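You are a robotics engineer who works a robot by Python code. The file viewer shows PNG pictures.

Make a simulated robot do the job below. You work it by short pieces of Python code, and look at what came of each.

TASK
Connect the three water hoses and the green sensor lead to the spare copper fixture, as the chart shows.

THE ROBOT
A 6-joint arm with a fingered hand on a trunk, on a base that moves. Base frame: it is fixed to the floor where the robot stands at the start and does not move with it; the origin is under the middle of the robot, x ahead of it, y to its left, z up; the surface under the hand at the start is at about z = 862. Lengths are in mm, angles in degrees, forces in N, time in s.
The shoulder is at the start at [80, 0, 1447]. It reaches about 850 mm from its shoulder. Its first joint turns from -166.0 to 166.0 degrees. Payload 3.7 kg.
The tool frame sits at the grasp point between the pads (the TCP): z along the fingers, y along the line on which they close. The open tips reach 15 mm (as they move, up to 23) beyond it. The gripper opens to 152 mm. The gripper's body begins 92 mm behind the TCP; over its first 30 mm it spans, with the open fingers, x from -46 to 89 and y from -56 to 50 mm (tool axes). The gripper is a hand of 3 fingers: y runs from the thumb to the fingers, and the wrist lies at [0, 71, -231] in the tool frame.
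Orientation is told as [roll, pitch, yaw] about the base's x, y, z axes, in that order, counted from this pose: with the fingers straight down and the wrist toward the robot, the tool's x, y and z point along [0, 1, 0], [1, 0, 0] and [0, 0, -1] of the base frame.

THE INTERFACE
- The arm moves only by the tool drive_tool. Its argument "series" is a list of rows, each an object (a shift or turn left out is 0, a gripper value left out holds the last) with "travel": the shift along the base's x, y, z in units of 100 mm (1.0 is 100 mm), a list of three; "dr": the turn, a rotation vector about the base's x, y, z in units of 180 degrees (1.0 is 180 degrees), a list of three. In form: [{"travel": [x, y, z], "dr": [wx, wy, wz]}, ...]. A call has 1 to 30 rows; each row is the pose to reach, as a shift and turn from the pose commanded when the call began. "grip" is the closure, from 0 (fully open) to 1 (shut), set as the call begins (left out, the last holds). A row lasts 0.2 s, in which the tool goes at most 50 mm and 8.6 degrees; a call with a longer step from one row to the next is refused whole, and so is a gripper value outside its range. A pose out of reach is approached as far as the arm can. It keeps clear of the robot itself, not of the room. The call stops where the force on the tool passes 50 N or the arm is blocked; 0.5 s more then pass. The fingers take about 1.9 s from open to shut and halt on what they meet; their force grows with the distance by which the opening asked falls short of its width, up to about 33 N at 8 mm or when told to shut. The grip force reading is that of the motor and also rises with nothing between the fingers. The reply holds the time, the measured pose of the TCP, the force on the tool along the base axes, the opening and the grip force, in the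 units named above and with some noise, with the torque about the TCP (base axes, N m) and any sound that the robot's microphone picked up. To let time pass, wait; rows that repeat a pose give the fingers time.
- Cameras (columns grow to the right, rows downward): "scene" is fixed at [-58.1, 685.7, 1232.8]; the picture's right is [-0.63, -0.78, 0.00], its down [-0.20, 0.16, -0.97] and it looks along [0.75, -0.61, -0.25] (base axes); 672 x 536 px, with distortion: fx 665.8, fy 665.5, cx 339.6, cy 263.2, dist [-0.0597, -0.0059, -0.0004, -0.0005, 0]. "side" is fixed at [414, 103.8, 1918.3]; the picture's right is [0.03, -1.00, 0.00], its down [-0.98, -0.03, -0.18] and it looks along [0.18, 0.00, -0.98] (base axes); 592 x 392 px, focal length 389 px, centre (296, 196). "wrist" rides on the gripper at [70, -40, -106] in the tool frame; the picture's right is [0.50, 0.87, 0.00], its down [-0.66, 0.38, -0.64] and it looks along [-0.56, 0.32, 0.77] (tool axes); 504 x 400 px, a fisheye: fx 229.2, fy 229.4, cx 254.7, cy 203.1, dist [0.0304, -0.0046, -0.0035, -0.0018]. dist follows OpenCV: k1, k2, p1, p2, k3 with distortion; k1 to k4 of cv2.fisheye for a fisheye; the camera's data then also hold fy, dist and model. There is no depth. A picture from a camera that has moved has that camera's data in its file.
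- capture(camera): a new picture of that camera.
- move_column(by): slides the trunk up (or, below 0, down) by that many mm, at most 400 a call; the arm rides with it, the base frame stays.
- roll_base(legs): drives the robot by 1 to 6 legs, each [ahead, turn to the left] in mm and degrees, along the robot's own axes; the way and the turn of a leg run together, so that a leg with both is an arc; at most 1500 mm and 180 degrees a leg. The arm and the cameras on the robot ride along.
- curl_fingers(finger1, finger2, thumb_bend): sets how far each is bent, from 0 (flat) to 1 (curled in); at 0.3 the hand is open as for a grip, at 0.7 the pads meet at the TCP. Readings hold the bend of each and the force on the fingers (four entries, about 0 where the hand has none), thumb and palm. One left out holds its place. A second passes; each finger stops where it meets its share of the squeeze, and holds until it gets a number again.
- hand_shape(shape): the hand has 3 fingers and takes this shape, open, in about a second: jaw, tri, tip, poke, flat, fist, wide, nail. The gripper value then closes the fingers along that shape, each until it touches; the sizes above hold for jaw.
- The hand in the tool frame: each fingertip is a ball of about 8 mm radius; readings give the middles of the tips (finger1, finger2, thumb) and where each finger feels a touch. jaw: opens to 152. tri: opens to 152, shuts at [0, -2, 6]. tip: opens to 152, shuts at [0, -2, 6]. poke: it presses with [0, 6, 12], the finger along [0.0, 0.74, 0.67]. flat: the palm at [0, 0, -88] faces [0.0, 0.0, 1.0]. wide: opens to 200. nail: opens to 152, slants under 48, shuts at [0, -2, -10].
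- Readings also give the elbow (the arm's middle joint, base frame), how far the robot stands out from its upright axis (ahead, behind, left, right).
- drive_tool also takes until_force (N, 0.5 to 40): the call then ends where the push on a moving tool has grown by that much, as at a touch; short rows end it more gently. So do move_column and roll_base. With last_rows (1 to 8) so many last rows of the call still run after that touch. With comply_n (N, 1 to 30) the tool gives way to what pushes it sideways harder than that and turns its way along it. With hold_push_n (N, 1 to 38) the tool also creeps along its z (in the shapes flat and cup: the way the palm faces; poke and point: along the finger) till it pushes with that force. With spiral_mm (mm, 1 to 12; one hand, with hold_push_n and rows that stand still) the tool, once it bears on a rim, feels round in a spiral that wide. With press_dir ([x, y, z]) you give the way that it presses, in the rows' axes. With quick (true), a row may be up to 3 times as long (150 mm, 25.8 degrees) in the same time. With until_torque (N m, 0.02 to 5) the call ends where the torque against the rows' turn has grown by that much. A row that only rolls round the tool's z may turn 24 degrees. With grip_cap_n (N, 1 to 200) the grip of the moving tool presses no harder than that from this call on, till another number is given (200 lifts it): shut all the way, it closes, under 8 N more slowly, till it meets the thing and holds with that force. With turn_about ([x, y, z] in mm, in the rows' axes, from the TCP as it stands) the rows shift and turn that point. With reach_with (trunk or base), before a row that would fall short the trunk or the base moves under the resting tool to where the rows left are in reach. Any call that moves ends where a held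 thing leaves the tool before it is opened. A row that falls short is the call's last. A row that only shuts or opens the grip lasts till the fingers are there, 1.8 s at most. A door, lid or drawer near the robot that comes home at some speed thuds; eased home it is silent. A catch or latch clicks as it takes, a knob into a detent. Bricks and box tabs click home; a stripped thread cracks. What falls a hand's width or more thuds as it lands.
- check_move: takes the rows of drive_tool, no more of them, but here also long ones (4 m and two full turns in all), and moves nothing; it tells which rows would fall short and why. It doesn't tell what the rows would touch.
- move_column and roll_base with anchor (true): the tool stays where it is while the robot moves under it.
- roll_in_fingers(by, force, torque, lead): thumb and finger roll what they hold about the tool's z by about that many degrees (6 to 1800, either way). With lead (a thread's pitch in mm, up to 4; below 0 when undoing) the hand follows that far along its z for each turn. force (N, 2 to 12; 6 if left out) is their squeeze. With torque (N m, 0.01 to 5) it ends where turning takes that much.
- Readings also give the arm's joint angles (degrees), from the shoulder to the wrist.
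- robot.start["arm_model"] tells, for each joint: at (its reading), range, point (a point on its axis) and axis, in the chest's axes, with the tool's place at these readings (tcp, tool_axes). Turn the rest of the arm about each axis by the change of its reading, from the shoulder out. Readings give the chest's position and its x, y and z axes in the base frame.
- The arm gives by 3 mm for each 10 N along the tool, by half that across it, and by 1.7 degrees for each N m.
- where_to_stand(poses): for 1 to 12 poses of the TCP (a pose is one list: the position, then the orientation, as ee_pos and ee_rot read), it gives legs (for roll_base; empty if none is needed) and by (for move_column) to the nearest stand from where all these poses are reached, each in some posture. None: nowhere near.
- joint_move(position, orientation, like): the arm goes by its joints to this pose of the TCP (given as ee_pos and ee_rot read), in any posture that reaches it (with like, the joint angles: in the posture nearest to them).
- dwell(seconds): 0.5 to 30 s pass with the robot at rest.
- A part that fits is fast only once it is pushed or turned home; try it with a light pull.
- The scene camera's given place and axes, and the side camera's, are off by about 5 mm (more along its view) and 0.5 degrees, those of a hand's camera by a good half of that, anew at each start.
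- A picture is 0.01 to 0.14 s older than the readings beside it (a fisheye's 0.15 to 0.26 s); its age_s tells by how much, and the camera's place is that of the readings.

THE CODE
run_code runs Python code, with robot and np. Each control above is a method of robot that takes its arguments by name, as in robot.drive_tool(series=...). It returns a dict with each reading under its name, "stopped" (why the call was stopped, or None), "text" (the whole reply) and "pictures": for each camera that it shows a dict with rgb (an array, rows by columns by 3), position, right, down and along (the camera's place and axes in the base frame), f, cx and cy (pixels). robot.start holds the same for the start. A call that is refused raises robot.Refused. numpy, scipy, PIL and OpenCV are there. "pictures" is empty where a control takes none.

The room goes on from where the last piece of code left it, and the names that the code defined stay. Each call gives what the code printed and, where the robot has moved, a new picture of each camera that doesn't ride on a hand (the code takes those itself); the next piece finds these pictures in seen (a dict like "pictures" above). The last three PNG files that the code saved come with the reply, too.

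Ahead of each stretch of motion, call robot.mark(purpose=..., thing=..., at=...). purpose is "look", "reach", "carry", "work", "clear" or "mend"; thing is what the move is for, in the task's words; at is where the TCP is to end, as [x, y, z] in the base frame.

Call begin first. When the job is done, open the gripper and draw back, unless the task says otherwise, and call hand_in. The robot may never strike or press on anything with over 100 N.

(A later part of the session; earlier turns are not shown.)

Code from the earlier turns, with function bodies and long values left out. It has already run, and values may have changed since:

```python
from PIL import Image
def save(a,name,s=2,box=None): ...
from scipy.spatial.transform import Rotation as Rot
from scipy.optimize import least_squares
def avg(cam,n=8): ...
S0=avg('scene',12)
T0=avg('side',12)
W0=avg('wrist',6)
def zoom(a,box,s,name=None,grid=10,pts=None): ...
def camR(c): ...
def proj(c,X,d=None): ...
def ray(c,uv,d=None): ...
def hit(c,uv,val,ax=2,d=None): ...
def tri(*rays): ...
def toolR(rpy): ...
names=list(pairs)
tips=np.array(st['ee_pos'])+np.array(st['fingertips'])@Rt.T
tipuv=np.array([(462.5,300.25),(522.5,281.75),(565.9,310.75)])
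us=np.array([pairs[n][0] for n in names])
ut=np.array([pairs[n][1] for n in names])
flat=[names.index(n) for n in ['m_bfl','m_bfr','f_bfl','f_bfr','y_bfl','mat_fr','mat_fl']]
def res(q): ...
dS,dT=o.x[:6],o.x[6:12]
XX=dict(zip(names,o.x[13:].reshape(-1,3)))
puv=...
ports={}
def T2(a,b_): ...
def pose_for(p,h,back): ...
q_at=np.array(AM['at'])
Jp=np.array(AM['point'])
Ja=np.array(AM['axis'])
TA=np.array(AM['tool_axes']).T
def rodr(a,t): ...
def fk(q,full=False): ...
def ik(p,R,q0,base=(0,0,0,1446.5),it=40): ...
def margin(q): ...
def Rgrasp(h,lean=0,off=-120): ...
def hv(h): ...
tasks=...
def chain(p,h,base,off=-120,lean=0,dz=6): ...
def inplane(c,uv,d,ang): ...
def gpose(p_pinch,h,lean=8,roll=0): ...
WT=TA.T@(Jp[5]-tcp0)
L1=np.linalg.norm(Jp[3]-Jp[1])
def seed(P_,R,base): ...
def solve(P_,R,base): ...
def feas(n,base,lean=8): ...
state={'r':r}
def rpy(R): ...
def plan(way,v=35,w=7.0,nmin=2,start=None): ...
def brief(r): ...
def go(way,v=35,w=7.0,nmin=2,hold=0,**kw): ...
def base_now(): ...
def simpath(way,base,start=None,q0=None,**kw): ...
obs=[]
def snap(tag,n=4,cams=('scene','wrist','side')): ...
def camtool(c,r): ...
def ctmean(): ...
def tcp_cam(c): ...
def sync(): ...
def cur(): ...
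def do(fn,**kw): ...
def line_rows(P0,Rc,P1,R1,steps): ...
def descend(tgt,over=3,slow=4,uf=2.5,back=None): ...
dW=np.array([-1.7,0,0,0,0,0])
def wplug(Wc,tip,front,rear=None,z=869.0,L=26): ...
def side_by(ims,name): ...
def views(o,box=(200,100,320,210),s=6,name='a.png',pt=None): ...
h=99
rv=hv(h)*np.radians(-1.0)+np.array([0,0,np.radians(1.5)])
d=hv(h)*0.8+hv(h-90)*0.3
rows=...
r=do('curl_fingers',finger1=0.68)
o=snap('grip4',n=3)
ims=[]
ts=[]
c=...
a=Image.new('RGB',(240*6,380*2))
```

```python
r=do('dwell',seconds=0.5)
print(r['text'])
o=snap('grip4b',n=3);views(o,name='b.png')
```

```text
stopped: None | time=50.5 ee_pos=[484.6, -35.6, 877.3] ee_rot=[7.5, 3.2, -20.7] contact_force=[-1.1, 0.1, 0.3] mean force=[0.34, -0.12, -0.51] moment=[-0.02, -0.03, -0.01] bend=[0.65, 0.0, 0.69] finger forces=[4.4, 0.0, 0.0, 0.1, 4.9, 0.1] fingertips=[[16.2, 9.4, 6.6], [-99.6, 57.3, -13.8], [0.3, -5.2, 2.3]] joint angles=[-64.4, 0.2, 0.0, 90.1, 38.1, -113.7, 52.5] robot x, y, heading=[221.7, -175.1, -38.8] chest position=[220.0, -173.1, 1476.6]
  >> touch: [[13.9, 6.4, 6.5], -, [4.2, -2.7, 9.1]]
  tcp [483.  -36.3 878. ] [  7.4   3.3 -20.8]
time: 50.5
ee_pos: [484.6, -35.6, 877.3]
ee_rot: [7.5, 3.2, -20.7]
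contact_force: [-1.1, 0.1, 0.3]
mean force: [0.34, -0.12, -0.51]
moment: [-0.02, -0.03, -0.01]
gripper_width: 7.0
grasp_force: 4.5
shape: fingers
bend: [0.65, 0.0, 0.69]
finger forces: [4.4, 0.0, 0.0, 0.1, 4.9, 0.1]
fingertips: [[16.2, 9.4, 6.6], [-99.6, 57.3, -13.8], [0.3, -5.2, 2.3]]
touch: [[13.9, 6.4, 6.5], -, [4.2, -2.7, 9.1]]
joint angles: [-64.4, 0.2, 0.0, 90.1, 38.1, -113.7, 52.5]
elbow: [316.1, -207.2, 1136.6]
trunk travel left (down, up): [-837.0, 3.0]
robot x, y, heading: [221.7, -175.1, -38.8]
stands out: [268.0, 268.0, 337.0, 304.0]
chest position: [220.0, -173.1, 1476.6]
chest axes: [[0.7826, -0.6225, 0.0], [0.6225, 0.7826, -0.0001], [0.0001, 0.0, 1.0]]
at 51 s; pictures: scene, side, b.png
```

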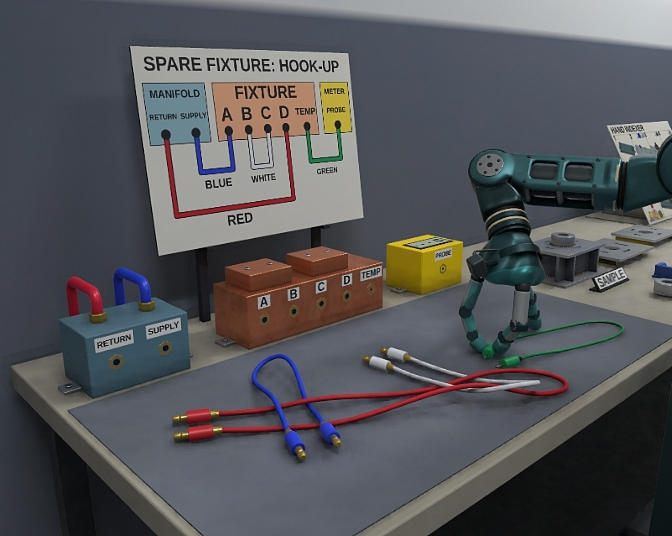

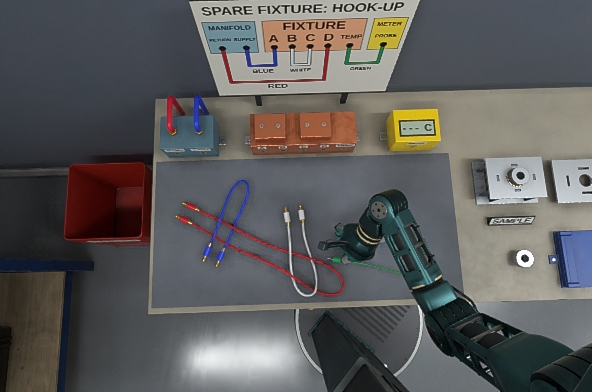

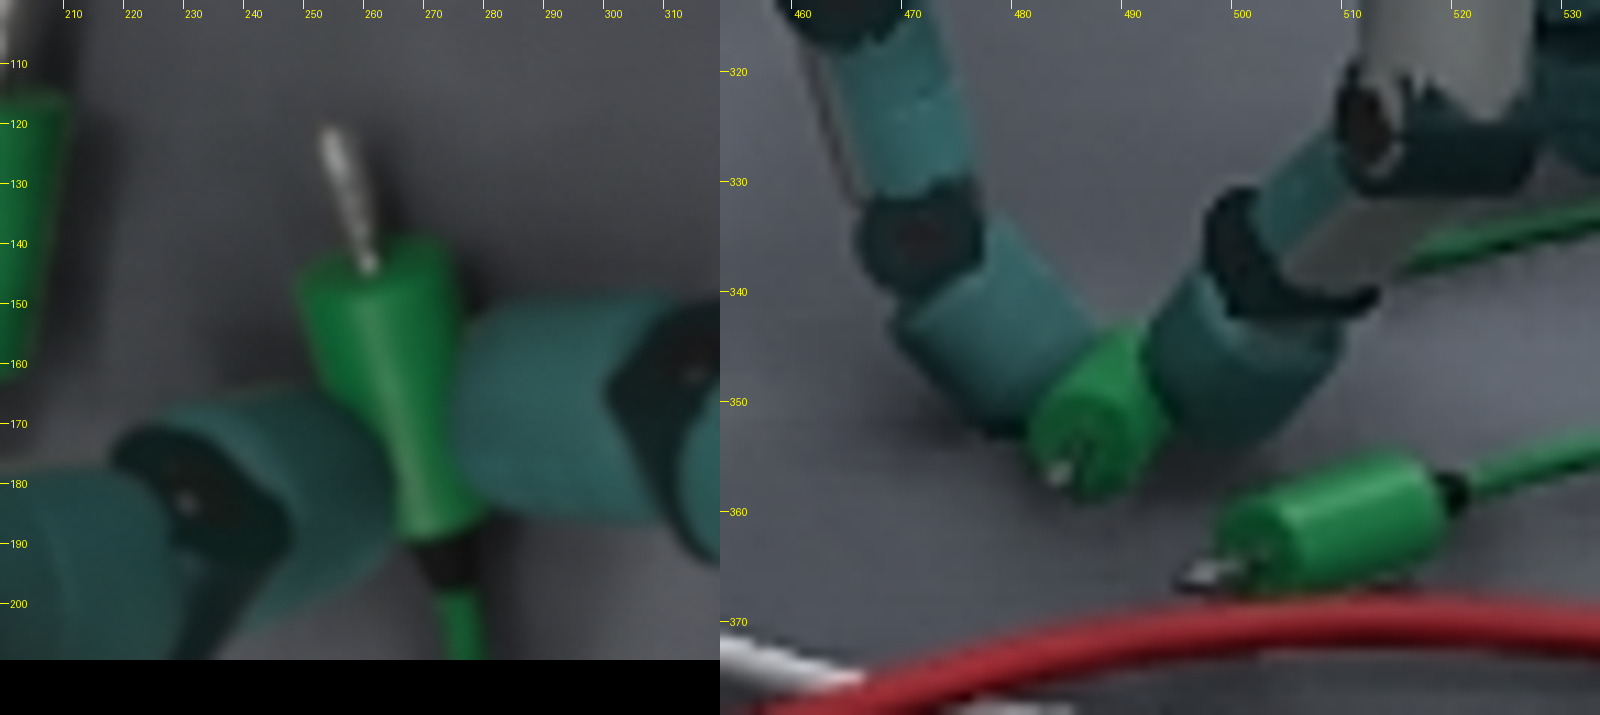

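```python
robot.mark(purpose='carry',thing='green sensor lead plug',at=[715,-216,905])
r=do('drive_tool',series=[{'travel':[0,0,z/100],'dr':[0,0,-a/180]} for z,a in ((1,0),(3,1),(6,3),(9,5),(11,7),(11,7),(11,7),(11,7))])
o=snap('lift4',n=3);views(o,name='b.png')
```

```text
stopped: None | time=52.2 ee_pos=[483.3, -35.4, 889.6] ee_rot=[7.3, 3.2, -27.4] contact_force=[-0.3, -0.8, 0.4] mean force=[0.06, 0.2, 0.11] moment=[0.01, 0.01, 0.04] bend=[0.65, 0.0, 0.69] finger forces=[4.5, 0.0, 0.0, 0.0, 4.6, 0.0] fingertips=[[16.2, 9.4, 6.6], [-99.6, 57.3, -13.8], [0.3, -5.2, 2.3]] joint angles=[-63.7, -1.7, 0.0, 94.5, 40.5, -111.9, 59.3] robot x, y, heading=[221.7, -175.1, -38.8] chest position=[220.5, -172.2, 1476.3]
  >> touch: [[13.8, 7.0, 6.7], -, [4.1, -2.8, 9.1]]
  >> joints allow a turn about the tool's z of: [110.0, 0.0]
  tcp [483.6 -35.9 888. ] [  7.3   3.3 -27.5]
at 52 s; pictures: scene, side, b.png
```

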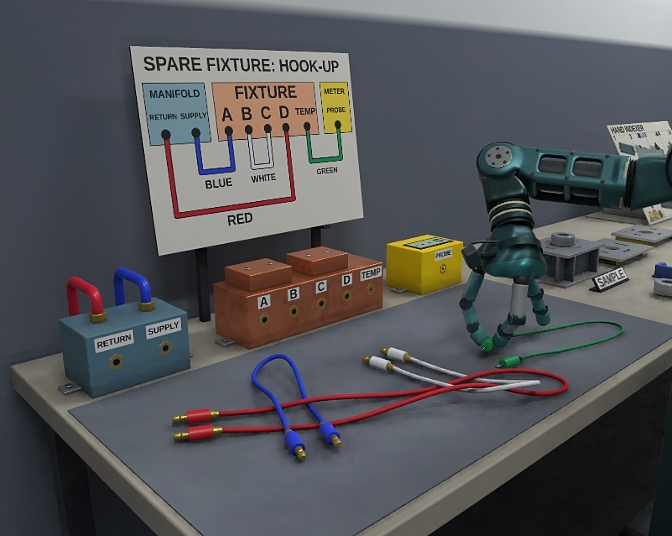

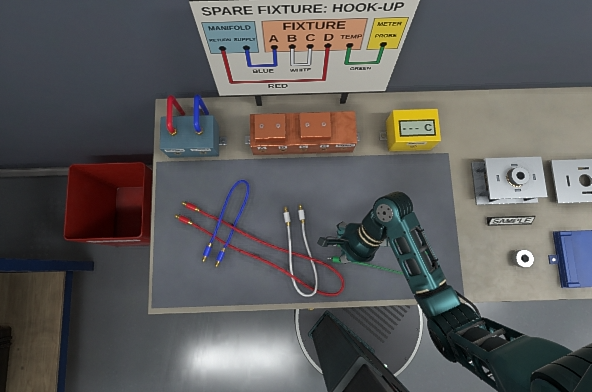

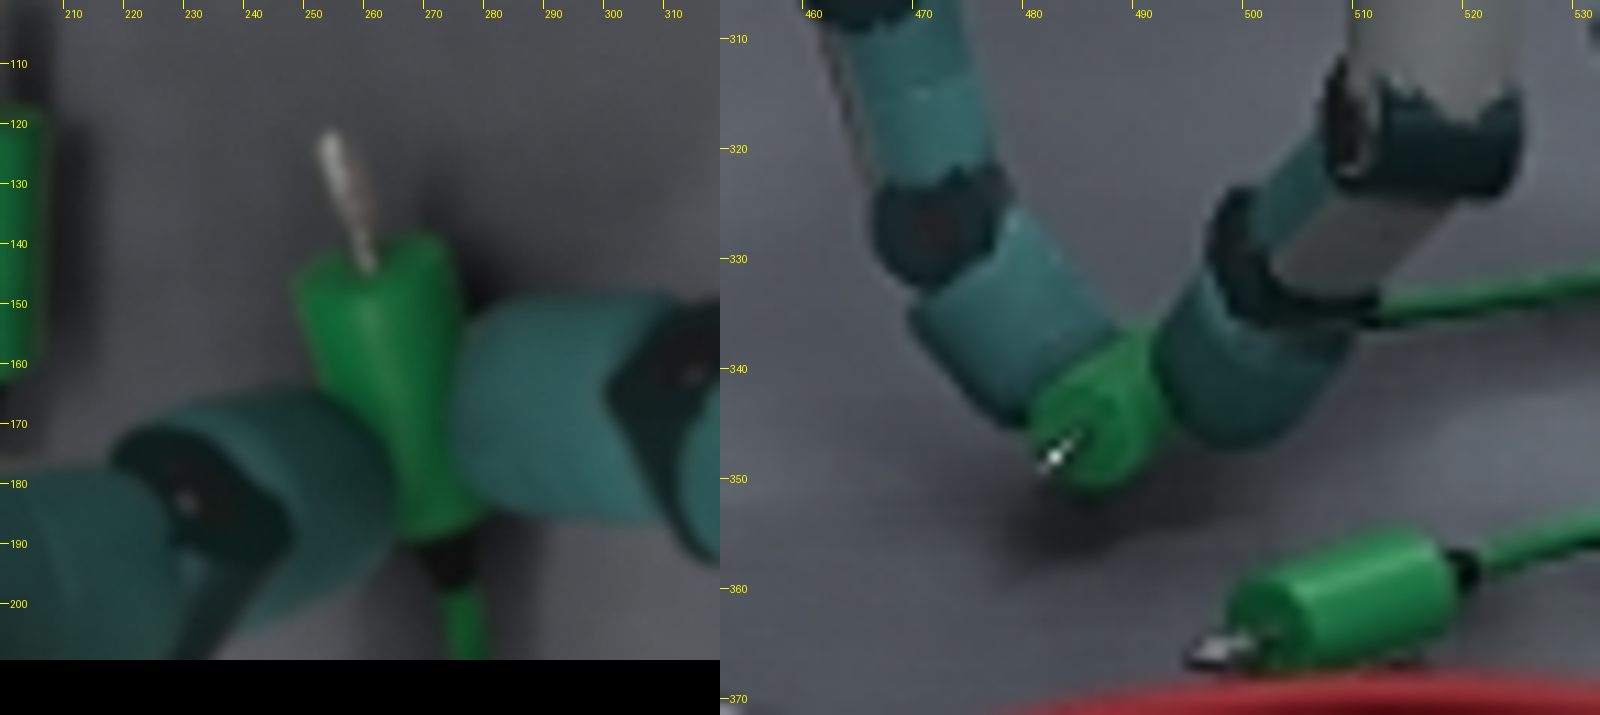

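```python
def Rgen(h,lean,nose,roll=0):
    """nose: angle of the plug's nose in the tool's xy plane (from x toward y)"""
    yaw=h-(90-nose); R=toolR([0,0,yaw]); lat=hv(h+90)
    return rodr(hv(h),np.radians(roll))@rodr(lat,-np.radians(lean))@R
def solve_all(P_,R,base):
    best=None
    w=P_+R@WT-[base[0],base[1],base[3]]; w=rodr(np.array([0,0,1.]),-np.radians(base[2]))@w
    x=np.hypot(w[0]-80,w[1]); az=np.degrees(np.arctan2(w[1],w[0]-80)); D=np.hypot(x,w[2])
    if D>600: return []
    L2=264.03
    a2=np.degrees(np.arccos(np.clip((L1**2+D*D-L2**2)/(2*L1*D),-1,1))); el=180-np.degrees(np.arccos(np.clip((L1**2+L2**2-D*D)/(2*L1*L2),-1,1)))
    ua0=np.degrees(np.arctan2(-(Jp[3]-Jp[1])[2],np.hypot(*(Jp[3]-Jp[1])[:2]))); fa0=np.degrees(np.arctan2(-(Jp[5]-Jp[3])[2],np.hypot(*(Jp[5]-Jp[3])[:2])))
    ua=np.degrees(np.arctan2(-w[2],x))+a2
    q=np.array([-az,q_at[1]-(ua-ua0),q_at[3]+(el-(ua0-fa0)),0,0,0.])
    Rb=rodr(np.array([0,0,1.]),np.radians(base[2])); Rl=Rb.T@R
    P0_,R00,pts,axs=fk(q,True)
    fl=Rl@TA.T@Ja[6]; f=axs[3]; bend=np.degrees(np.arccos(np.clip(fl@f,-1,1)))
    out=[]
    for sg in (-1,1):
        q[3]=0;q[4]=sg*bend;q[5]=0
        _,_,_,ax=fk(q,True); a=ax[5]-f*(ax[5]@f); b=fl-f*(fl@f)
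        q[3]=np.degrees(np.arctan2(np.cross(a,b)@f,a@b))
        _,Rr,_,ax=fk(q,True); rv=Rot.from_matrix(Rl@Rr.T).as_rotvec(); q[5]=np.degrees(rv@ax[5])
        out.append(q.copy())
    return out
# check
P_,R_=cur(); print(solve_all(P_,R_,base_now()),state['r']['joint angles'])
def feas2(n,base,lean,nose,roll=0,pin=np.array([9,2,8.]),br=0):
    p,h=tasks[n]; R=Rgen(h,lean,nose,roll); P_=p-17*hv(h)-R@pin
    s=solve_all(P_,R,base)
    if not s: return -99
    m=margin(s[br]); m[2]-=15
    return m.min()
for nose,lean in ((135,30),(45,30)):
  print('nose',nose,'lean',lean); print('base'.ljust(22),*[n.rjust(5) for n in tasks])
  for bx in (40,120,200):
    for by in (-220,-110,0,110,220):
      base=(bx,by,0,1475)
      print(str(base).ljust(22),*[str(int(feas2(n,base,lean,nose))).rjust(5) for n in tasks])
  print(str(np.round(base_now())).ljust(22),*[str(int(feas2(n,base_now(),lean,nose))).rjust(5) for n in tasks])
```

```text
[array([ -63.4,   -1.7,   94.6,   40.6, -112.2,   59.2]), array([ -63.4,   -1.7,   94.6, -139.4,  112.2, -120.8])] [-63.7, -1.7, 0.0, 94.5, 40.5, -111.9, 59.3]
nose 135 lean 30
base                      G1    G2    W1    W2    R1    R2    B1    B2   RET   SUP     A     B     C     D  TEMP PROBE
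(40, -220, 0, 1475)       48    43   -99   -99   -99   -99   -99   -99   -99   -99   -99   -99   -99   -99   -99   -99
(40, -110, 0, 1475)       44    37    22    22   -99   -99   -99   -99   -99   -99   -99   -99   -99   -99   -99   -99
(40, 0, 0, 1475)          34    32    21    23   -99   -99   -99    -2   -99   -99   -99   -99   -99   -99   -99   -99
(40, 110, 0, 1475)        15    12    27    30    31    40    -3    -2   -99   -99   -99   -99   -99   -99   -99   -99
(40, 220, 0, 1475)         0    -2    35    38    48    46     9    12   -99   -99   -99   -99   -99   -99   -99   -99
(120, -220, 0, 1475)      36    31    21    17   -99   -99   -99   -99   -99   -99   -99   -99   -99   -99   -99    30
(120, -110, 0, 1475)      30    25    12    13   -99   -99   -99    16   -99   -99   -99   -99   -99    23    26    32
(120, 0, 0, 1475)         29    25    15    18    28    33     7     7   -99   -99   -99    25    25    26    29   -99
(120, 110, 0, 1475)        7     2    23    27    40    37    -4    -7   -99   -99    24    25    28    32    34   -99
(120, 220, 0, 1475)       -6    -5    33    37    43    41     5     9    19    22    28    32    36    28   -99   -99
(200, -220, 0, 1475)      26    23    11     8   -99   -99   -99   -99   -99   -99   -99   -99   -99    17    14    20
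(200, -110, 0, 1475)      20    17     6     7   -99   -99    27    28   -99   -99   -99    16    13    13    15    27
(200, 0, 0, 1475)         19    11    10    14    34    31    18    17   -99   -99    12    13    14    17    21    37
(200, 110, 0, 1475)       -4    -4    23    25    33    30     3     0    16    13    14    17    21    25    29    25
(200, 220, 0, 1475)        0     5    25    29    32    29     2     9    11    11    20    24    29    34    39   -99
[ 220. -172.  -38. 1476.]    26    23    11     8   -99   -99   -99   -99   -99   -99   -99   -99   -99    17    14    20
nose 45 lean 30
base                      G1    G2    W1    W2    R1    R2    B1    B2   RET   SUP     A     B     C     D  TEMP PROBE
(40, -220, 0, 1475)       10     6    24    33   -99   -99   -99   -99   -99   -99   -99   -99   -99   -99   -99   -99
(40, -110, 0, 1475)        6     2    36    33   -99   -99   -99   -99   -99   -99   -99   -99   -99   -99   -99   -99
(40, 0, 0, 1475)           8     4    26    24   -99   -99   -99   -99   -99   -99   -99   -99   -99   -99   -99   -99
(40, 110, 0, 1475)        16    11    19    18   -99   -99   -99   -99   -99   -99   -99   -99   -99   -99   -99   -99
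(40, 220, 0, 1475)       -99   -99    15    16   -99    15    20    21   -99   -99   -99   -99   -99   -99   -99   -99
(120, -220, 0, 1475)       3     2    45    41   -99   -99   -99   -99   -99   -99   -99   -99   -99    20    30    27
(120, -110, 0, 1475)       0    -1    34    31   -99   -99   -99   -99   -99   -99   -99    24    33    33    29    17
(120, 0, 0, 1475)          1     0    25    21   -99    15   -99   -99   -99   -99    36    32    28    26    24   -99
(120, 110, 0, 1475)        7     5    15    12    16    14    16    10   -99    32    27    25    23    23    15   -99
(120, 220, 0, 1475)       15    17     8     8     8     6    13    12    36    30    22    22    20   -99   -99   -99
(200, -220, 0, 1475)       1     3    44    42   -99   -99   -99   -99   -99   -99   -99    30    41    35    31    17
(200, -110, 0, 1475)      -1     0    35    32   -99   -99   -99   -99   -99   -99    41    35    30    26    21    13
(200, 0, 0, 1475)          0     0    27    22    22    22    16     7   -99    36    30    25    21    17    14    17
(200, 110, 0, 1475)        5     5    14    10    10    11     6     3    41    34    21    17    14    12    12   -99
(200, 220, 0, 1475)       15    14     4     3     3     4     7     7    30    24    13    11    11    13    18   -99
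[ 220. -172.  -38. 1476.]     2     3    45    42   -99   -99   -99   -99   -99   -99   -99    30    41    36    31    17
at 52 s; pictures: none, as the robot has not moved
```

```python
robot.mark(purpose='mend',thing='green sensor lead plug',at=[572,-100,878])
PIN=np.array([9,2,8.])
P_,R_=cur(); pin=P_+R_@PIN; print(pin)
def rz(a): return rodr(np.array([0,0,1.]),np.radians(a))
def at(pinpos,R): return (np.array(pinpos,float)-R@PIN,R)
way=[at([525,-45,888],rz(-28)@R_),at([572,-88,880],rz(-60)@R_),at([575,-92,869.6],rz(-63)@R_)]
print(simpath(way,base_now(),v=22,w=6))
r=go(way,v=22,w=6,hold=1)
o=snap('setG1',n=3);views(o,name='b.png')
```

```text
[489.6 -27.8 881.2]
([4, 6, 9, 11, 15, 18, 21, 24, 27, 30, 33, 37], array([-49.3,  -6.8,  97.3,  42.1, -77.2,  94. ]))
stopped: None | time=55.0 ee_pos=[564.6, -90.1, 875.7] ee_rot=[7.4, 3.0, -90.3] contact_force=[-1.1, 0.9, 2.0] moment=[0.02, 0.05, -0.01] bend=[0.65, 0.0, 0.69] finger forces=[5.5, 0.1, 0.0, 0.0, 8.0, 0.1] fingertips=[[16.2, 9.4, 6.6], [-99.6, 57.3, -13.8], [-0.2, -4.8, 1.7]] joint angles=[-49.8, -6.8, 0.0, 97.3, 41.8, -76.8, 94.3] robot x, y, heading=[221.7, -175.1, -38.8] chest position=[219.2, -172.7, 1477.0]
  >> touch: [[13.6, 6.4, 6.9], -, [4.0, -2.6, 8.2]]
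  >> joints allow a turn about the tool's z of: [60.0, -70.0]
  tcp [565.4 -91.2 877.3] [  7.4   3.1 -90.3]
at 55 s; pictures: scene, side, b.png
```

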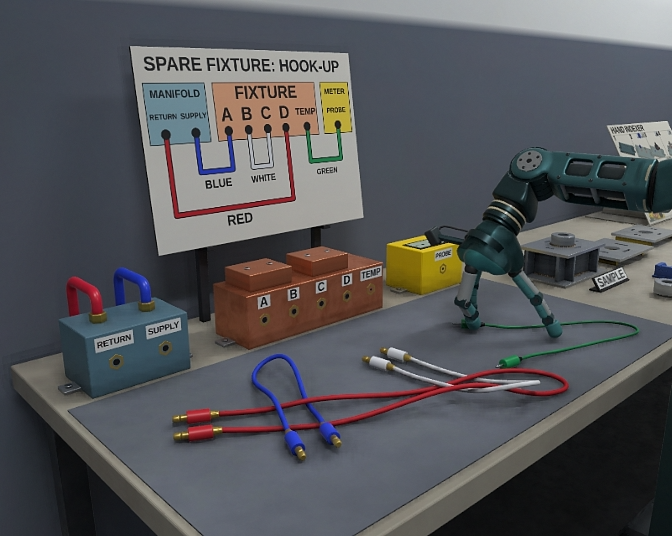

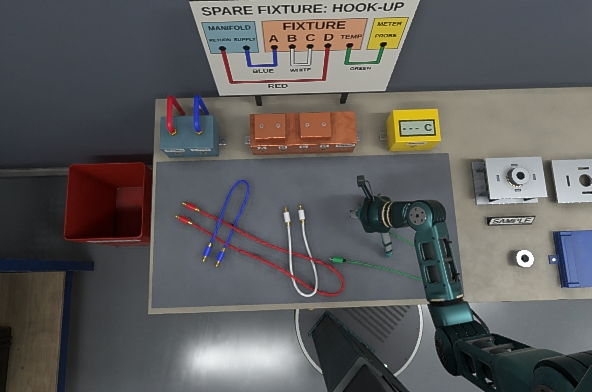

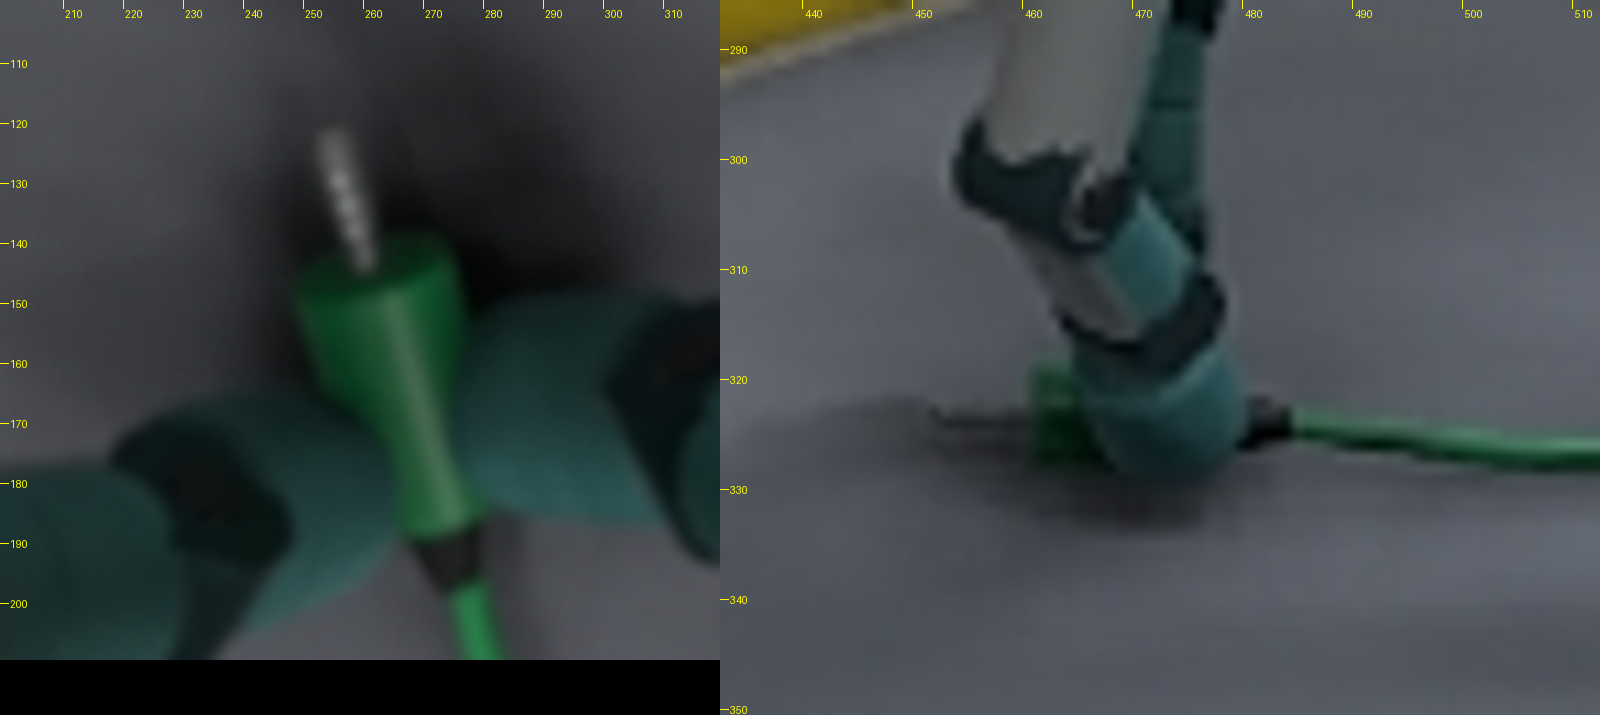

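```python
r=do('curl_fingers',finger1=0.57,thumb_bend=0.66)
o=snap('relG1',n=3);views(o,name='b.png')
P_,R_=cur()
f,h=wplug(o['wrist'],(254.5,121),(261,144),(276,198),z=869)
def cpose(pinpos,h,lean=30,roll=0,nose=135):
    R=Rgen(h,lean,nose,roll); return (np.array(pinpos,float)-R@PIN,R)
p=f-15*hv(h)
fin=cpose([p[0],p[1],869+35]-hv(h)*8,h)
print(fin[0],rpy(fin[1]))
m1=(P_+[0,0,28],rz(8)@R_)
m2=(np.array([572,-92,915.]),rodr(hv(115),np.radians(-12))@toolR([0,0,-35]))
m3=(np.array([572,-92,917.]),rodr(hv(115),np.radians(-26))@toolR([0,0,25]))
print(simpath([m1,m2,m3,fin],base_now(),v=35,w=7.5))
print(robot.check_move(series=plan([m1,m2,m3,fin],v=35,w=7.5)[:30])['text'])
```

```text
stopped: None | time=56.2 ee_pos=[564.2, -88.5, 877.8] ee_rot=[7.6, 3.1, -90.5] contact_force=[-1.1, 0.8, 5.5] mean force=[-0.33, 0.59, 1.63] moment=[0.11, 0.01, 0.02] bend=[0.56, 0.0, 0.67] finger forces=[0.1, 0.1, 0.1, 0.0, 5.1, 0.0] fingertips=[[30.1, 16.6, 5.7], [-99.6, 57.3, -13.8], [0.3, -15.0, 7.2]] joint angles=[-50.0, -6.9, 0.0, 97.5, 41.8, -76.5, 94.4] robot x, y, heading=[221.7, -175.1, -38.8] chest position=[218.9, -172.7, 1477.0]
  >> touch: [-, -, [-5.1, -16.2, 16.3]]
  tcp [564.8 -89.7 878.2] [  7.7   3.2 -90.3]
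tip [597.3 -69.6 869. ] front [587.5 -79.4 869. ] rear [ 561.1 -105.8  869. ] heading 45.0
[ 576.9 -101.   913.4] [-22.2 -20.7  94.1]
([30, 25, 22, 18, 14, 11, 7, 4, 0, 0, -2, -3, -3, -4, -3, -2, -1, 0, 1, 4, 6, 9, 12, 15, 18, 22, 25], array([-65.3, -10.8, 109.1, -25.8, -89.8, -57.7]))
would fall short: row 11, 12, 13, 14, 15, 16, 17, 18 (row 11: joint 5 at its end (1 is at the shoulder); short by 2.0 mm and 7.0 degrees; another posture of the arm reaches the last pose; with reach_with the robot looks for a place from which the rows are in reach)
fingertips at the last pose, as now bent (base frame): [[551.0, -81.0, 902.0], [662.0, -60.0, 979.0], [581.0, -113.0, 900.0]]
at 56 s; pictures: scene, side, b.png
```

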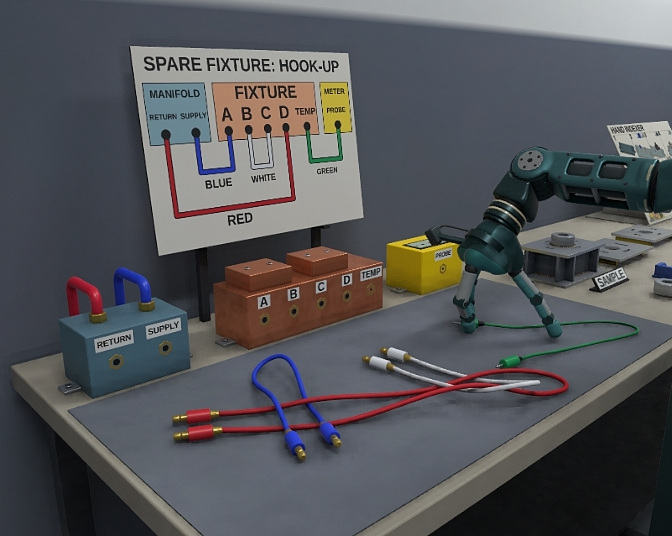

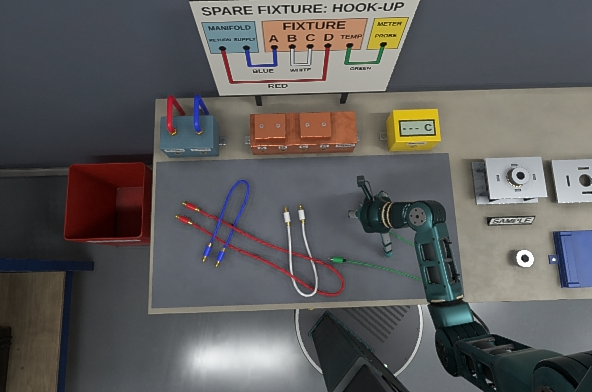

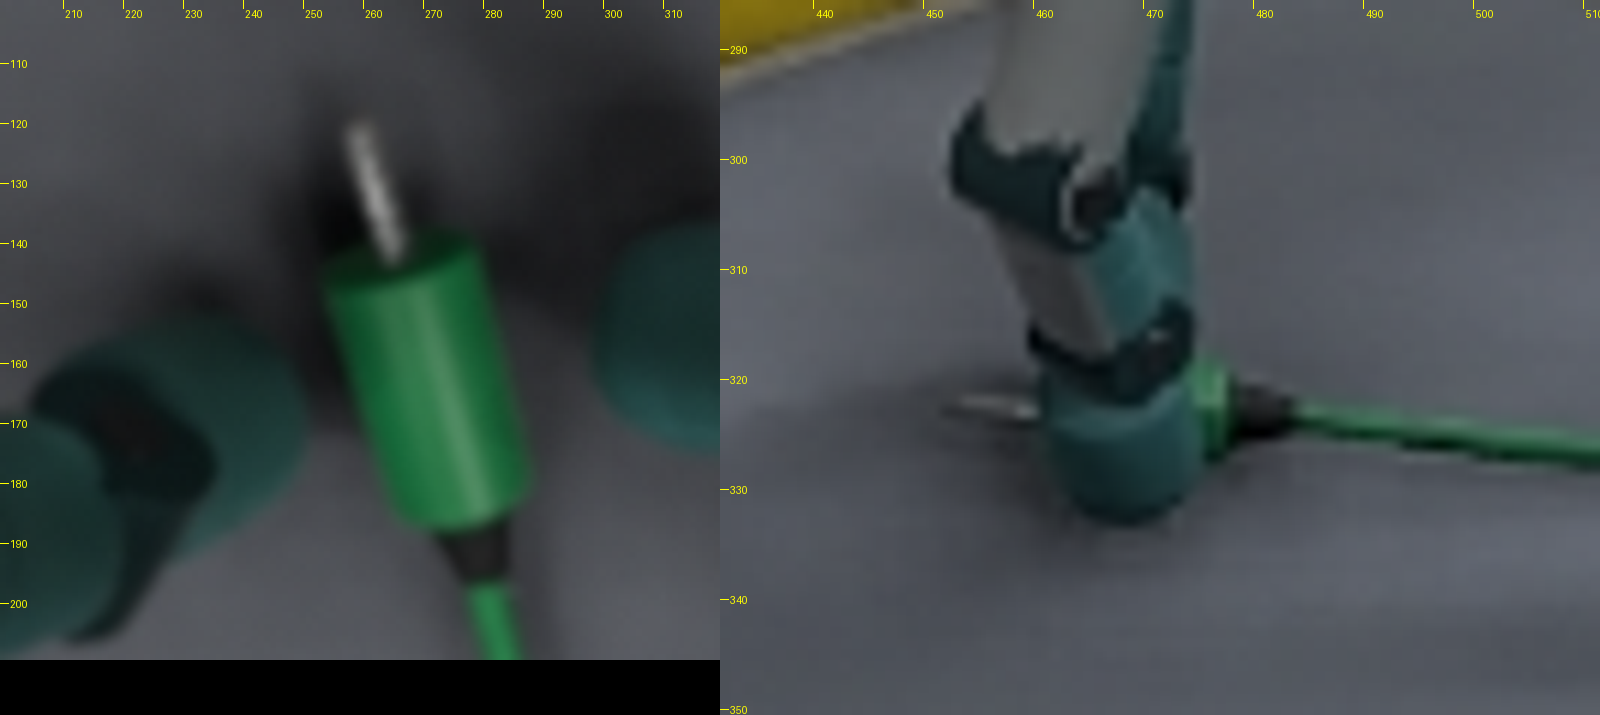

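```python
robot.mark(purpose='reach',thing='green sensor lead plug',at=[584,-95,878])
f,h=wplug(o['wrist'],(259,120),(265.5,143),(281,196.5),z=869)
p=f-15*hv(h)
fin=cpose([p[0],p[1],869+30]-hv(h)*6+hv(h-90)*3,h)
m1=(P_+[2,0,26],rz(6)@R_)
m2=(np.array([588,-86,917.]),rodr(hv(115),np.radians(-24))@toolR([0,0,-35]))
m3=(np.array([590,-88,918.]),rodr(hv(115),np.radians(-35))@toolR([0,0,25]))
rows=plan([m1,m2,m3,fin],v=35,w=7.8);print(len(rows))
print(simpath([m1,m2,m3,fin],base_now(),v=35,w=7.8))
t=robot.check_move(series=rows)['text'];print(t)
if 'every row' in t:
    r=do('drive_tool',series=rows)
    o=snap('hovG1c',n=3)
    zoom(o['wrist']['rgb'],(100,60,420,330),4,'a.png',grid=20)
    views(o,name='b.png')
```

```text
tip [599.  -71.5 869. ] front [589.2 -81.3 869. ] rear [ 563.7 -108.1  869. ] heading 46.0
26
([30, 26, 24, 21, 19, 16, 14, 12, 10, 8, 7, 6, 6, 6, 7, 8, 9, 10, 11, 13, 14, 17, 19, 22, 24, 27], array([-63.8, -10.2, 107.5, -25.4, -87.9, -59.5]))
would fall short: row 26 (row 26: joint 6 at its end (1 is at the shoulder); short by 2.0 mm and 102.0 degrees; another posture of the arm reaches the last pose; with reach_with the robot looks for a place from which the rows are in reach)
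fingertips at the last pose, as now bent (base frame): [[556.0, -84.0, 897.0], [667.0, -61.0, 974.0], [587.0, -116.0, 895.0]]
at 56 s; pictures: scene, side
```

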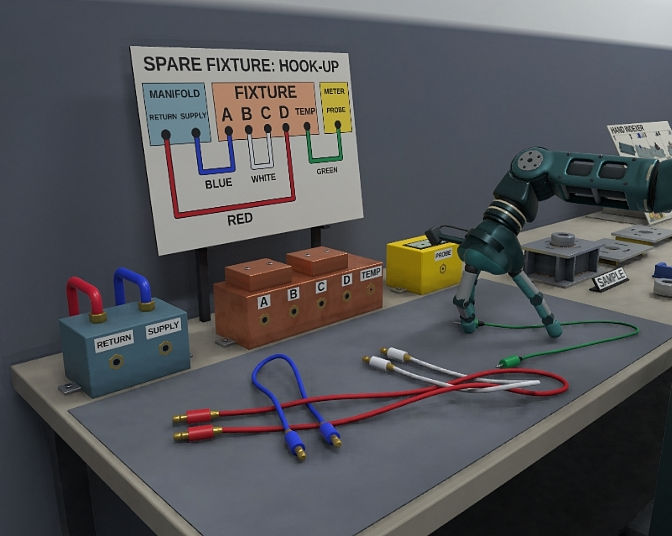

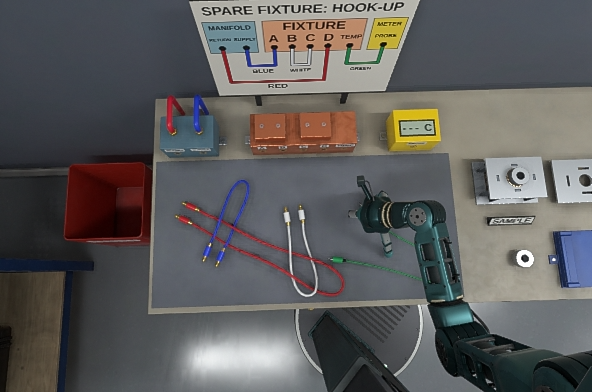

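```python
_plan=plan
def plan(*a,**k):
    rows=_plan(*a,**k); prev=np.zeros(3)
    for row in rows:
        v=np.array(row['dr']); n=np.linalg.norm(v)
        if n>1e-6:
            alt=v*(n-2)/n
            if np.linalg.norm(alt-prev)<np.linalg.norm(v-prev): v=alt
        row['dr']=v.tolist(); prev=v
    return rows
rows=plan([m1,m2,m3,fin],v=35,w=7.8)
t=robot.check_move(series=rows)['text'];print(t)
if 'every row' in t:
    r=do('drive_tool',series=rows)
    o=snap('hovG1c',n=3)
    zoom(o['wrist']['rgb'],(100,60,420,330),4,'a.png',grid=20)
    views(o,name='b.png')
```

```text
every row is in reach
fingertips at the last pose, as now bent (base frame): [[556.0, -84.0, 897.0], [667.0, -61.0, 974.0], [587.0, -116.0, 895.0]]
stopped: None | time=62.1 ee_pos=[583.5, -104.4, 907.5] ee_rot=[-22.1, -20.7, 95.3] contact_force=[0.1, 0.1, 0.6] moment=[0.01, 0.0, 0.03] bend=[0.56, 0.0, 0.65] finger forces=[0.1, 0.1, 0.1, 0.1, 0.0, 0.0] fingertips=[[30.1, 16.6, 5.7], [-99.6, 57.3, -13.8], [-0.1, -16.2, 6.3]] joint angles=[-63.7, -10.3, 0.0, 107.2, -25.4, -87.5, -59.5] robot x, y, heading=[221.7, -175.1, -38.8] chest position=[219.6, -172.8, 1476.9]
  >> joints allow a turn about the tool's z of: [250.0, -80.0]
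  tcp [ 582.5 -104.8  906.4] [-22.2 -20.7  95.3]
at 62 s; pictures: scene, side, a.png, b.png
```

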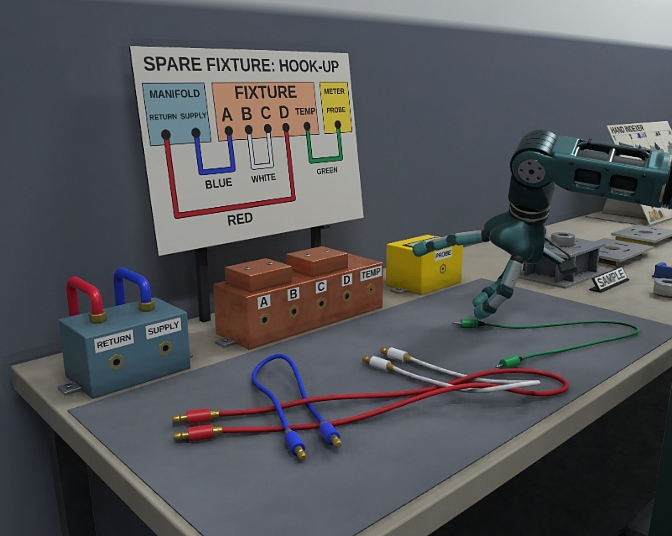

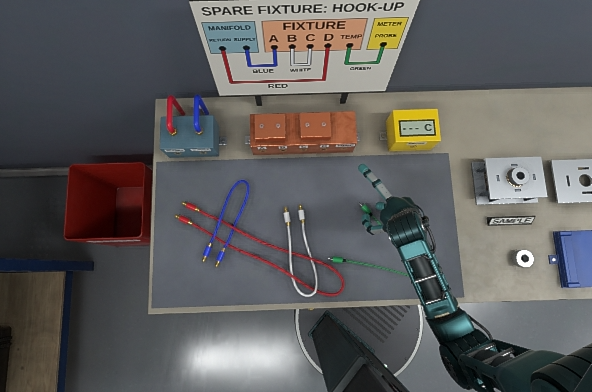

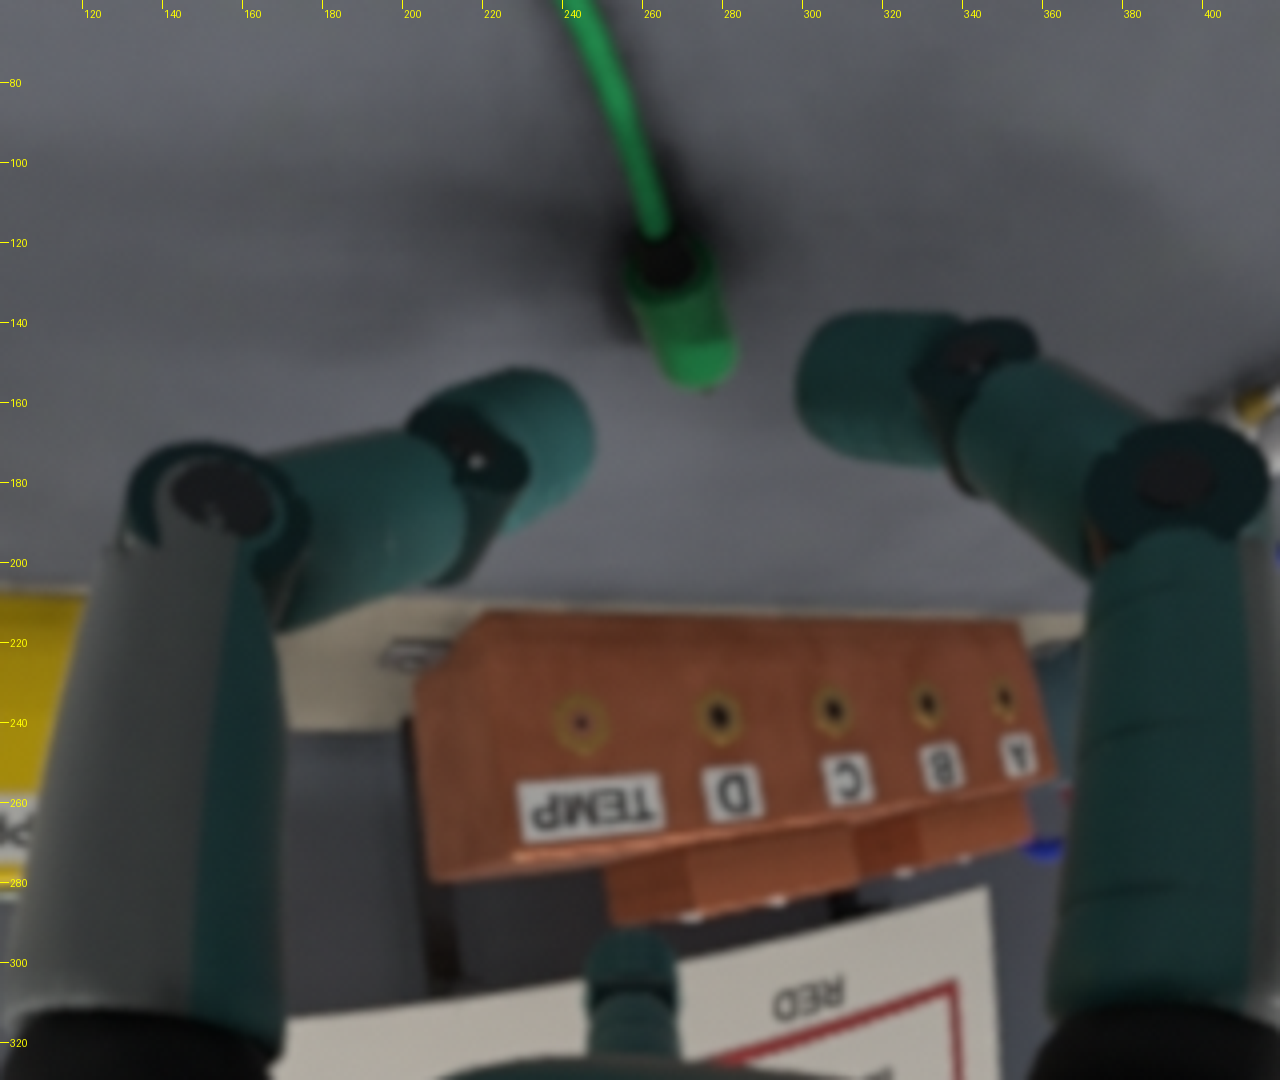

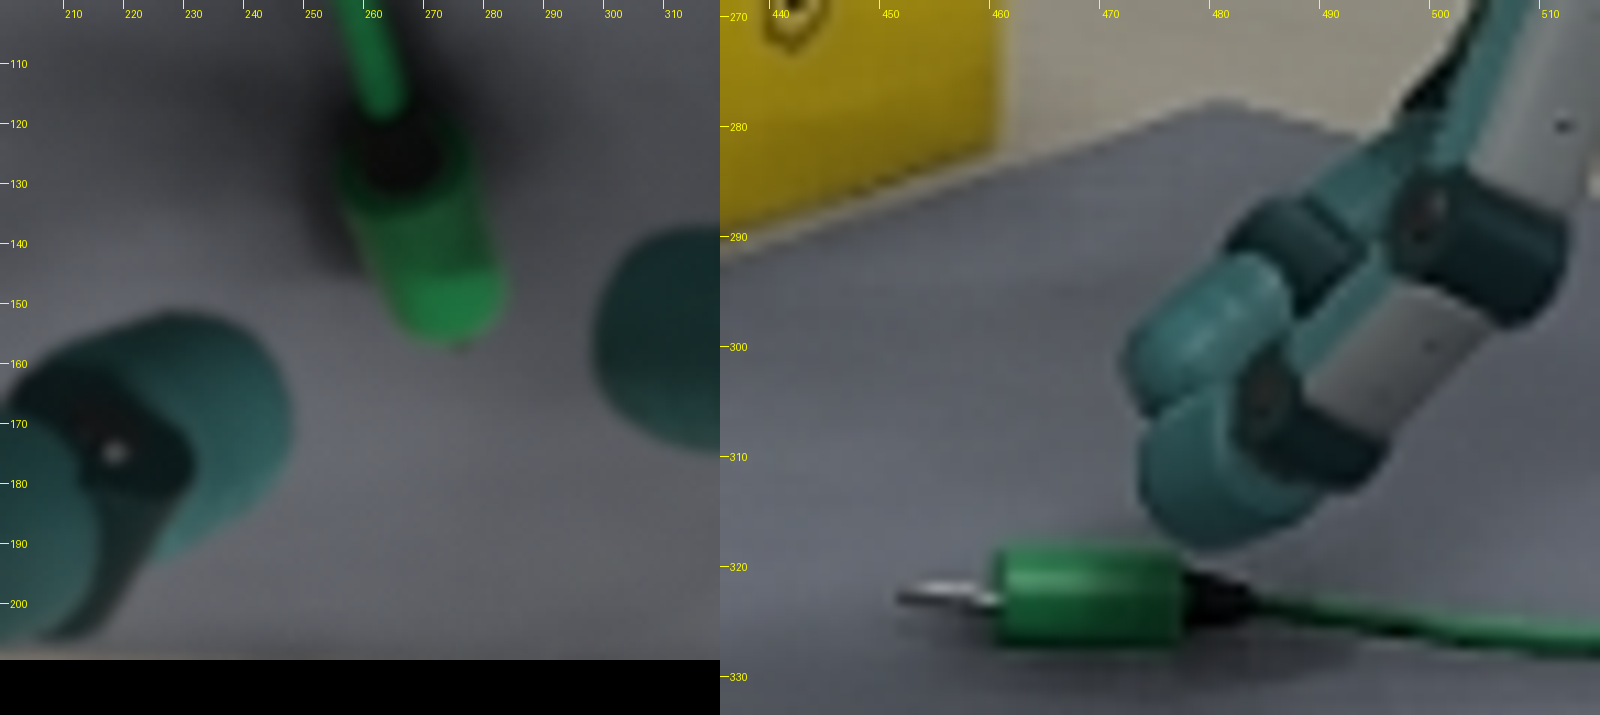

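```python
from scipy import ndimage as ndi
def blob(img,uv,rad):
    g=img.astype(float).sum(2); u,v=uv
    for _ in range(5):
        x0,y0=int(round(u)),int(round(v)); R_=int(np.ceil(rad))+1
        yy,xx=np.mgrid[y0-R_:y0+R_+1,x0-R_:x0+R_+1]; p=g[yy,xx]; m=np.hypot(xx-u,yy-v)<=rad
        hi=np.percentile(p[m],75);lo=p[m].min(); w=np.clip((hi-.3*(hi-lo))-p,0,None)*m
        u,v=(w*xx).sum()/w.sum(),(w*yy).sum()/w.sum()
    return np.array([u,v])
ob={o_['tag']:o_ for o_ in obs}
WOBS=[]
def addw(c,d,rad=5):
    e={n:blob(c['rgb'],uv,rad if n not in('TEMP','PROBE') else rad*.65) for n,uv in d.items()}; WOBS.append((c,e)); print({n:v.round(1).tolist() for n,v in e.items()})
addw(W0,{'TEMP':(484,197.5)})
addw(ob['wait']['wrist'],{'C':(418.5,6.5),'D':(423,59.3),'TEMP':(421.5,112.3)},6)
w2=ob['wait2']['wrist']; addw(w2,{n:proj(w2,ports[n])[0]+[3.5,-.5] for n in ('D','TEMP')},6)
addw(o['wrist'],{'TEMP':(244.7,240),'D':(279.3,238.3),'C':(307.8,236.8),'B':(331.3,235.3),'A':(350.6,234)},4.5)
SOBS={n:blob(S0['rgb'],uv,4.2 if n not in('TEMP','PROBE') else 2.4) for n,uv in puv.items()}
print({n:v.round(2).tolist() for n,v in SOBS.items()})
pn=list(puv)
# extra wrist points: plug marks of the first green lead pose
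WX=[(ob['wait']['wrist'],{'G1t':(133.8,97),'G1f':(137.3,115.3),'G2t':(80.5,110),'G2f':(84.5,128.5),'f_tfr':(451,151.5),'f_bfr':(393,128.5)}),
    (ob['hovG1']['wrist'],{'G1t':(256.5,104),'G1f':(257.3,121.8),'G2t':(197,106.7),'G2f':(198.8,125),'G1e':(258,171)}),
    (ob['atG1']['wrist'],{'G1t':(258.5,108.5),'G1f':(259,132.5),'G2t':(183.5,112.5),'G2f':(187,136.3),'G1e':(258.7,192)}),
    (o['wrist'],{'f_tfr':(227,274.5),'f_tfl':(363.3,254.3),'f_bfr':(221,212),'f_bfl':(353.5,215.3)})]
def calib(verbose=True):
    global dS,dT,dW,XX,ports,face
    cams=[]
    for c,_ in WOBS+WX:
        if not any(c is k for k in cams): cams.append(c)
    ci=lambda c:[i for i,k in enumerate(cams) if k is c][0]
    nX=len(names);nc=len(cams)
    def unpack(q):
        ds,dt,dw=q[:6],q[6:12],q[12:18]; zt,k,b,zp=q[18:22]; py=q[22:30]; X=q[30:30+3*nX].reshape(-1,3); dc=q[30+3*nX:].reshape(-1,3)
        Pp={n:np.array([b+k*py[i],py[i],zp]) for i,n in enumerate(pn)}
        return ds,dt,dw,zt,k,b,Pp,X,dc
    fi=[names.index(n) for n in ['m_tfl','m_tfr','m_bfl','m_bfr','f_tfl','f_tfr','f_bfl','f_bfr','y_tfl','y_tfr','y_bfl']]
    def res(q):
        ds,dt,dw,zt,k,b,Pp,X,dc=unpack(q); sg=np.array([4,4,7,.5,.5,.5]); Xd=dict(zip(names,X))
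        R=[((proj(S0,X,ds)-us)/.5).ravel(),((proj(T0,X,dt)-ut)/.5).ravel(),ds/sg,dt/sg,dw/np.array([2.5,2.5,3.5,.3,.3,.3]),(X[flat,2]-zt)/.7,[(zt-861.0)/.8],
           ((proj(S0,tips,ds)-tipuv)/1.5).ravel(),(X[fi,0]-k*X[fi,1]-b)/.7,(dc/.8).ravel(),
           ((proj(S0,[Pp[n] for n in pn],ds)-np.array([SOBS[n] for n in pn]))/.25).ravel()]
        for c,e in WOBS: R.append(((proj(c,np.array([Pp[n] for n in e])+dc[ci(c)],dw)-np.array(list(e.values())))/.4).ravel())
        for c,e in WX: R.append(((proj(c,np.array([Xd[n] for n in e])+dc[ci(c)],dw)-np.array(list(e.values())))/1.0).ravel())
        return np.concatenate(R)
    q0=np.r_[dS,dT,dW,861,-.057,740.3,898.7,[ports[n][1] for n in pn],np.array([XX[n] for n in names]).ravel(),np.zeros(3*nc)]
    s=least_squares(res,q0,loss='soft_l1')
    dS,dT,dW,zt,k,b,ports,X,dc=unpack(s.x); XX=dict(zip(names,X)); face=(k,b)
    if verbose:
        print('dS',dS.round(2).tolist(),'dT',dT.round(2).tolist(),'dW',dW.round(2).tolist(),'table',round(zt,1),'yaw',round(np.degrees(-k),2),'rms',round(np.std(s.fun),2))
        print({n:p.round(1).tolist() for n,p in ports.items()}); print(dc.round(1).tolist())
calib()
```

```text
{'TEMP': [484.1, 197.3]}
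{'C': [418.8, 7.3], 'D': [423.2, 59.7], 'TEMP': [421.6, 112.5]}
{'D': [422.8, 53.9], 'TEMP': [422.2, 106.6]}
{'TEMP': [244.9, 240.3], 'D': [279.4, 238.6], 'C': [308.0, 237.0], 'B': [331.5, 235.3], 'A': [350.8, 233.9]}
{'RET': [116.07, 361.58], 'SUP': [165.08, 347.68], 'A': [264.17, 319.4], 'B': [293.69, 310.99], 'C': [321.06, 303.05], 'D': [346.68, 295.86], 'TEMP': [370.52, 288.94], 'PROBE': [442.5, 268.36]}
dS [0.52, 3.55, 1.87, 0.25, 0.06, -0.3] dT [-1.75, 0.4, 8.58, -0.12, -0.57, 0.01] dW [-4.17, -0.92, 1.85, 0.45, 0.05, -0.25] table 860.7 yaw 3.43 rms 0.76
{'RET': [713.2, 421.6, 898.9], 'SUP': [717.3, 353.8, 898.9], 'A': [726.9, 193.7, 898.9], 'B': [730.2, 138.7, 898.9], 'C': [733.5, 83.6, 898.9], 'D': [736.7, 28.8, 898.9], 'TEMP': [740.0, -26.3, 898.9], 'PROBE': [751.3, -215.1, 898.9]}
[[0.3, -0.6, 0.7], [1.1, -0.0, -0.3], [-0.4, 1.5, -2.0], [-7.2, 0.0, 0.1], [-0.4, 0.2, -0.2], [0.2, -1.3, 0.6]]
at 62 s; pictures: none, as the robot has not moved
```

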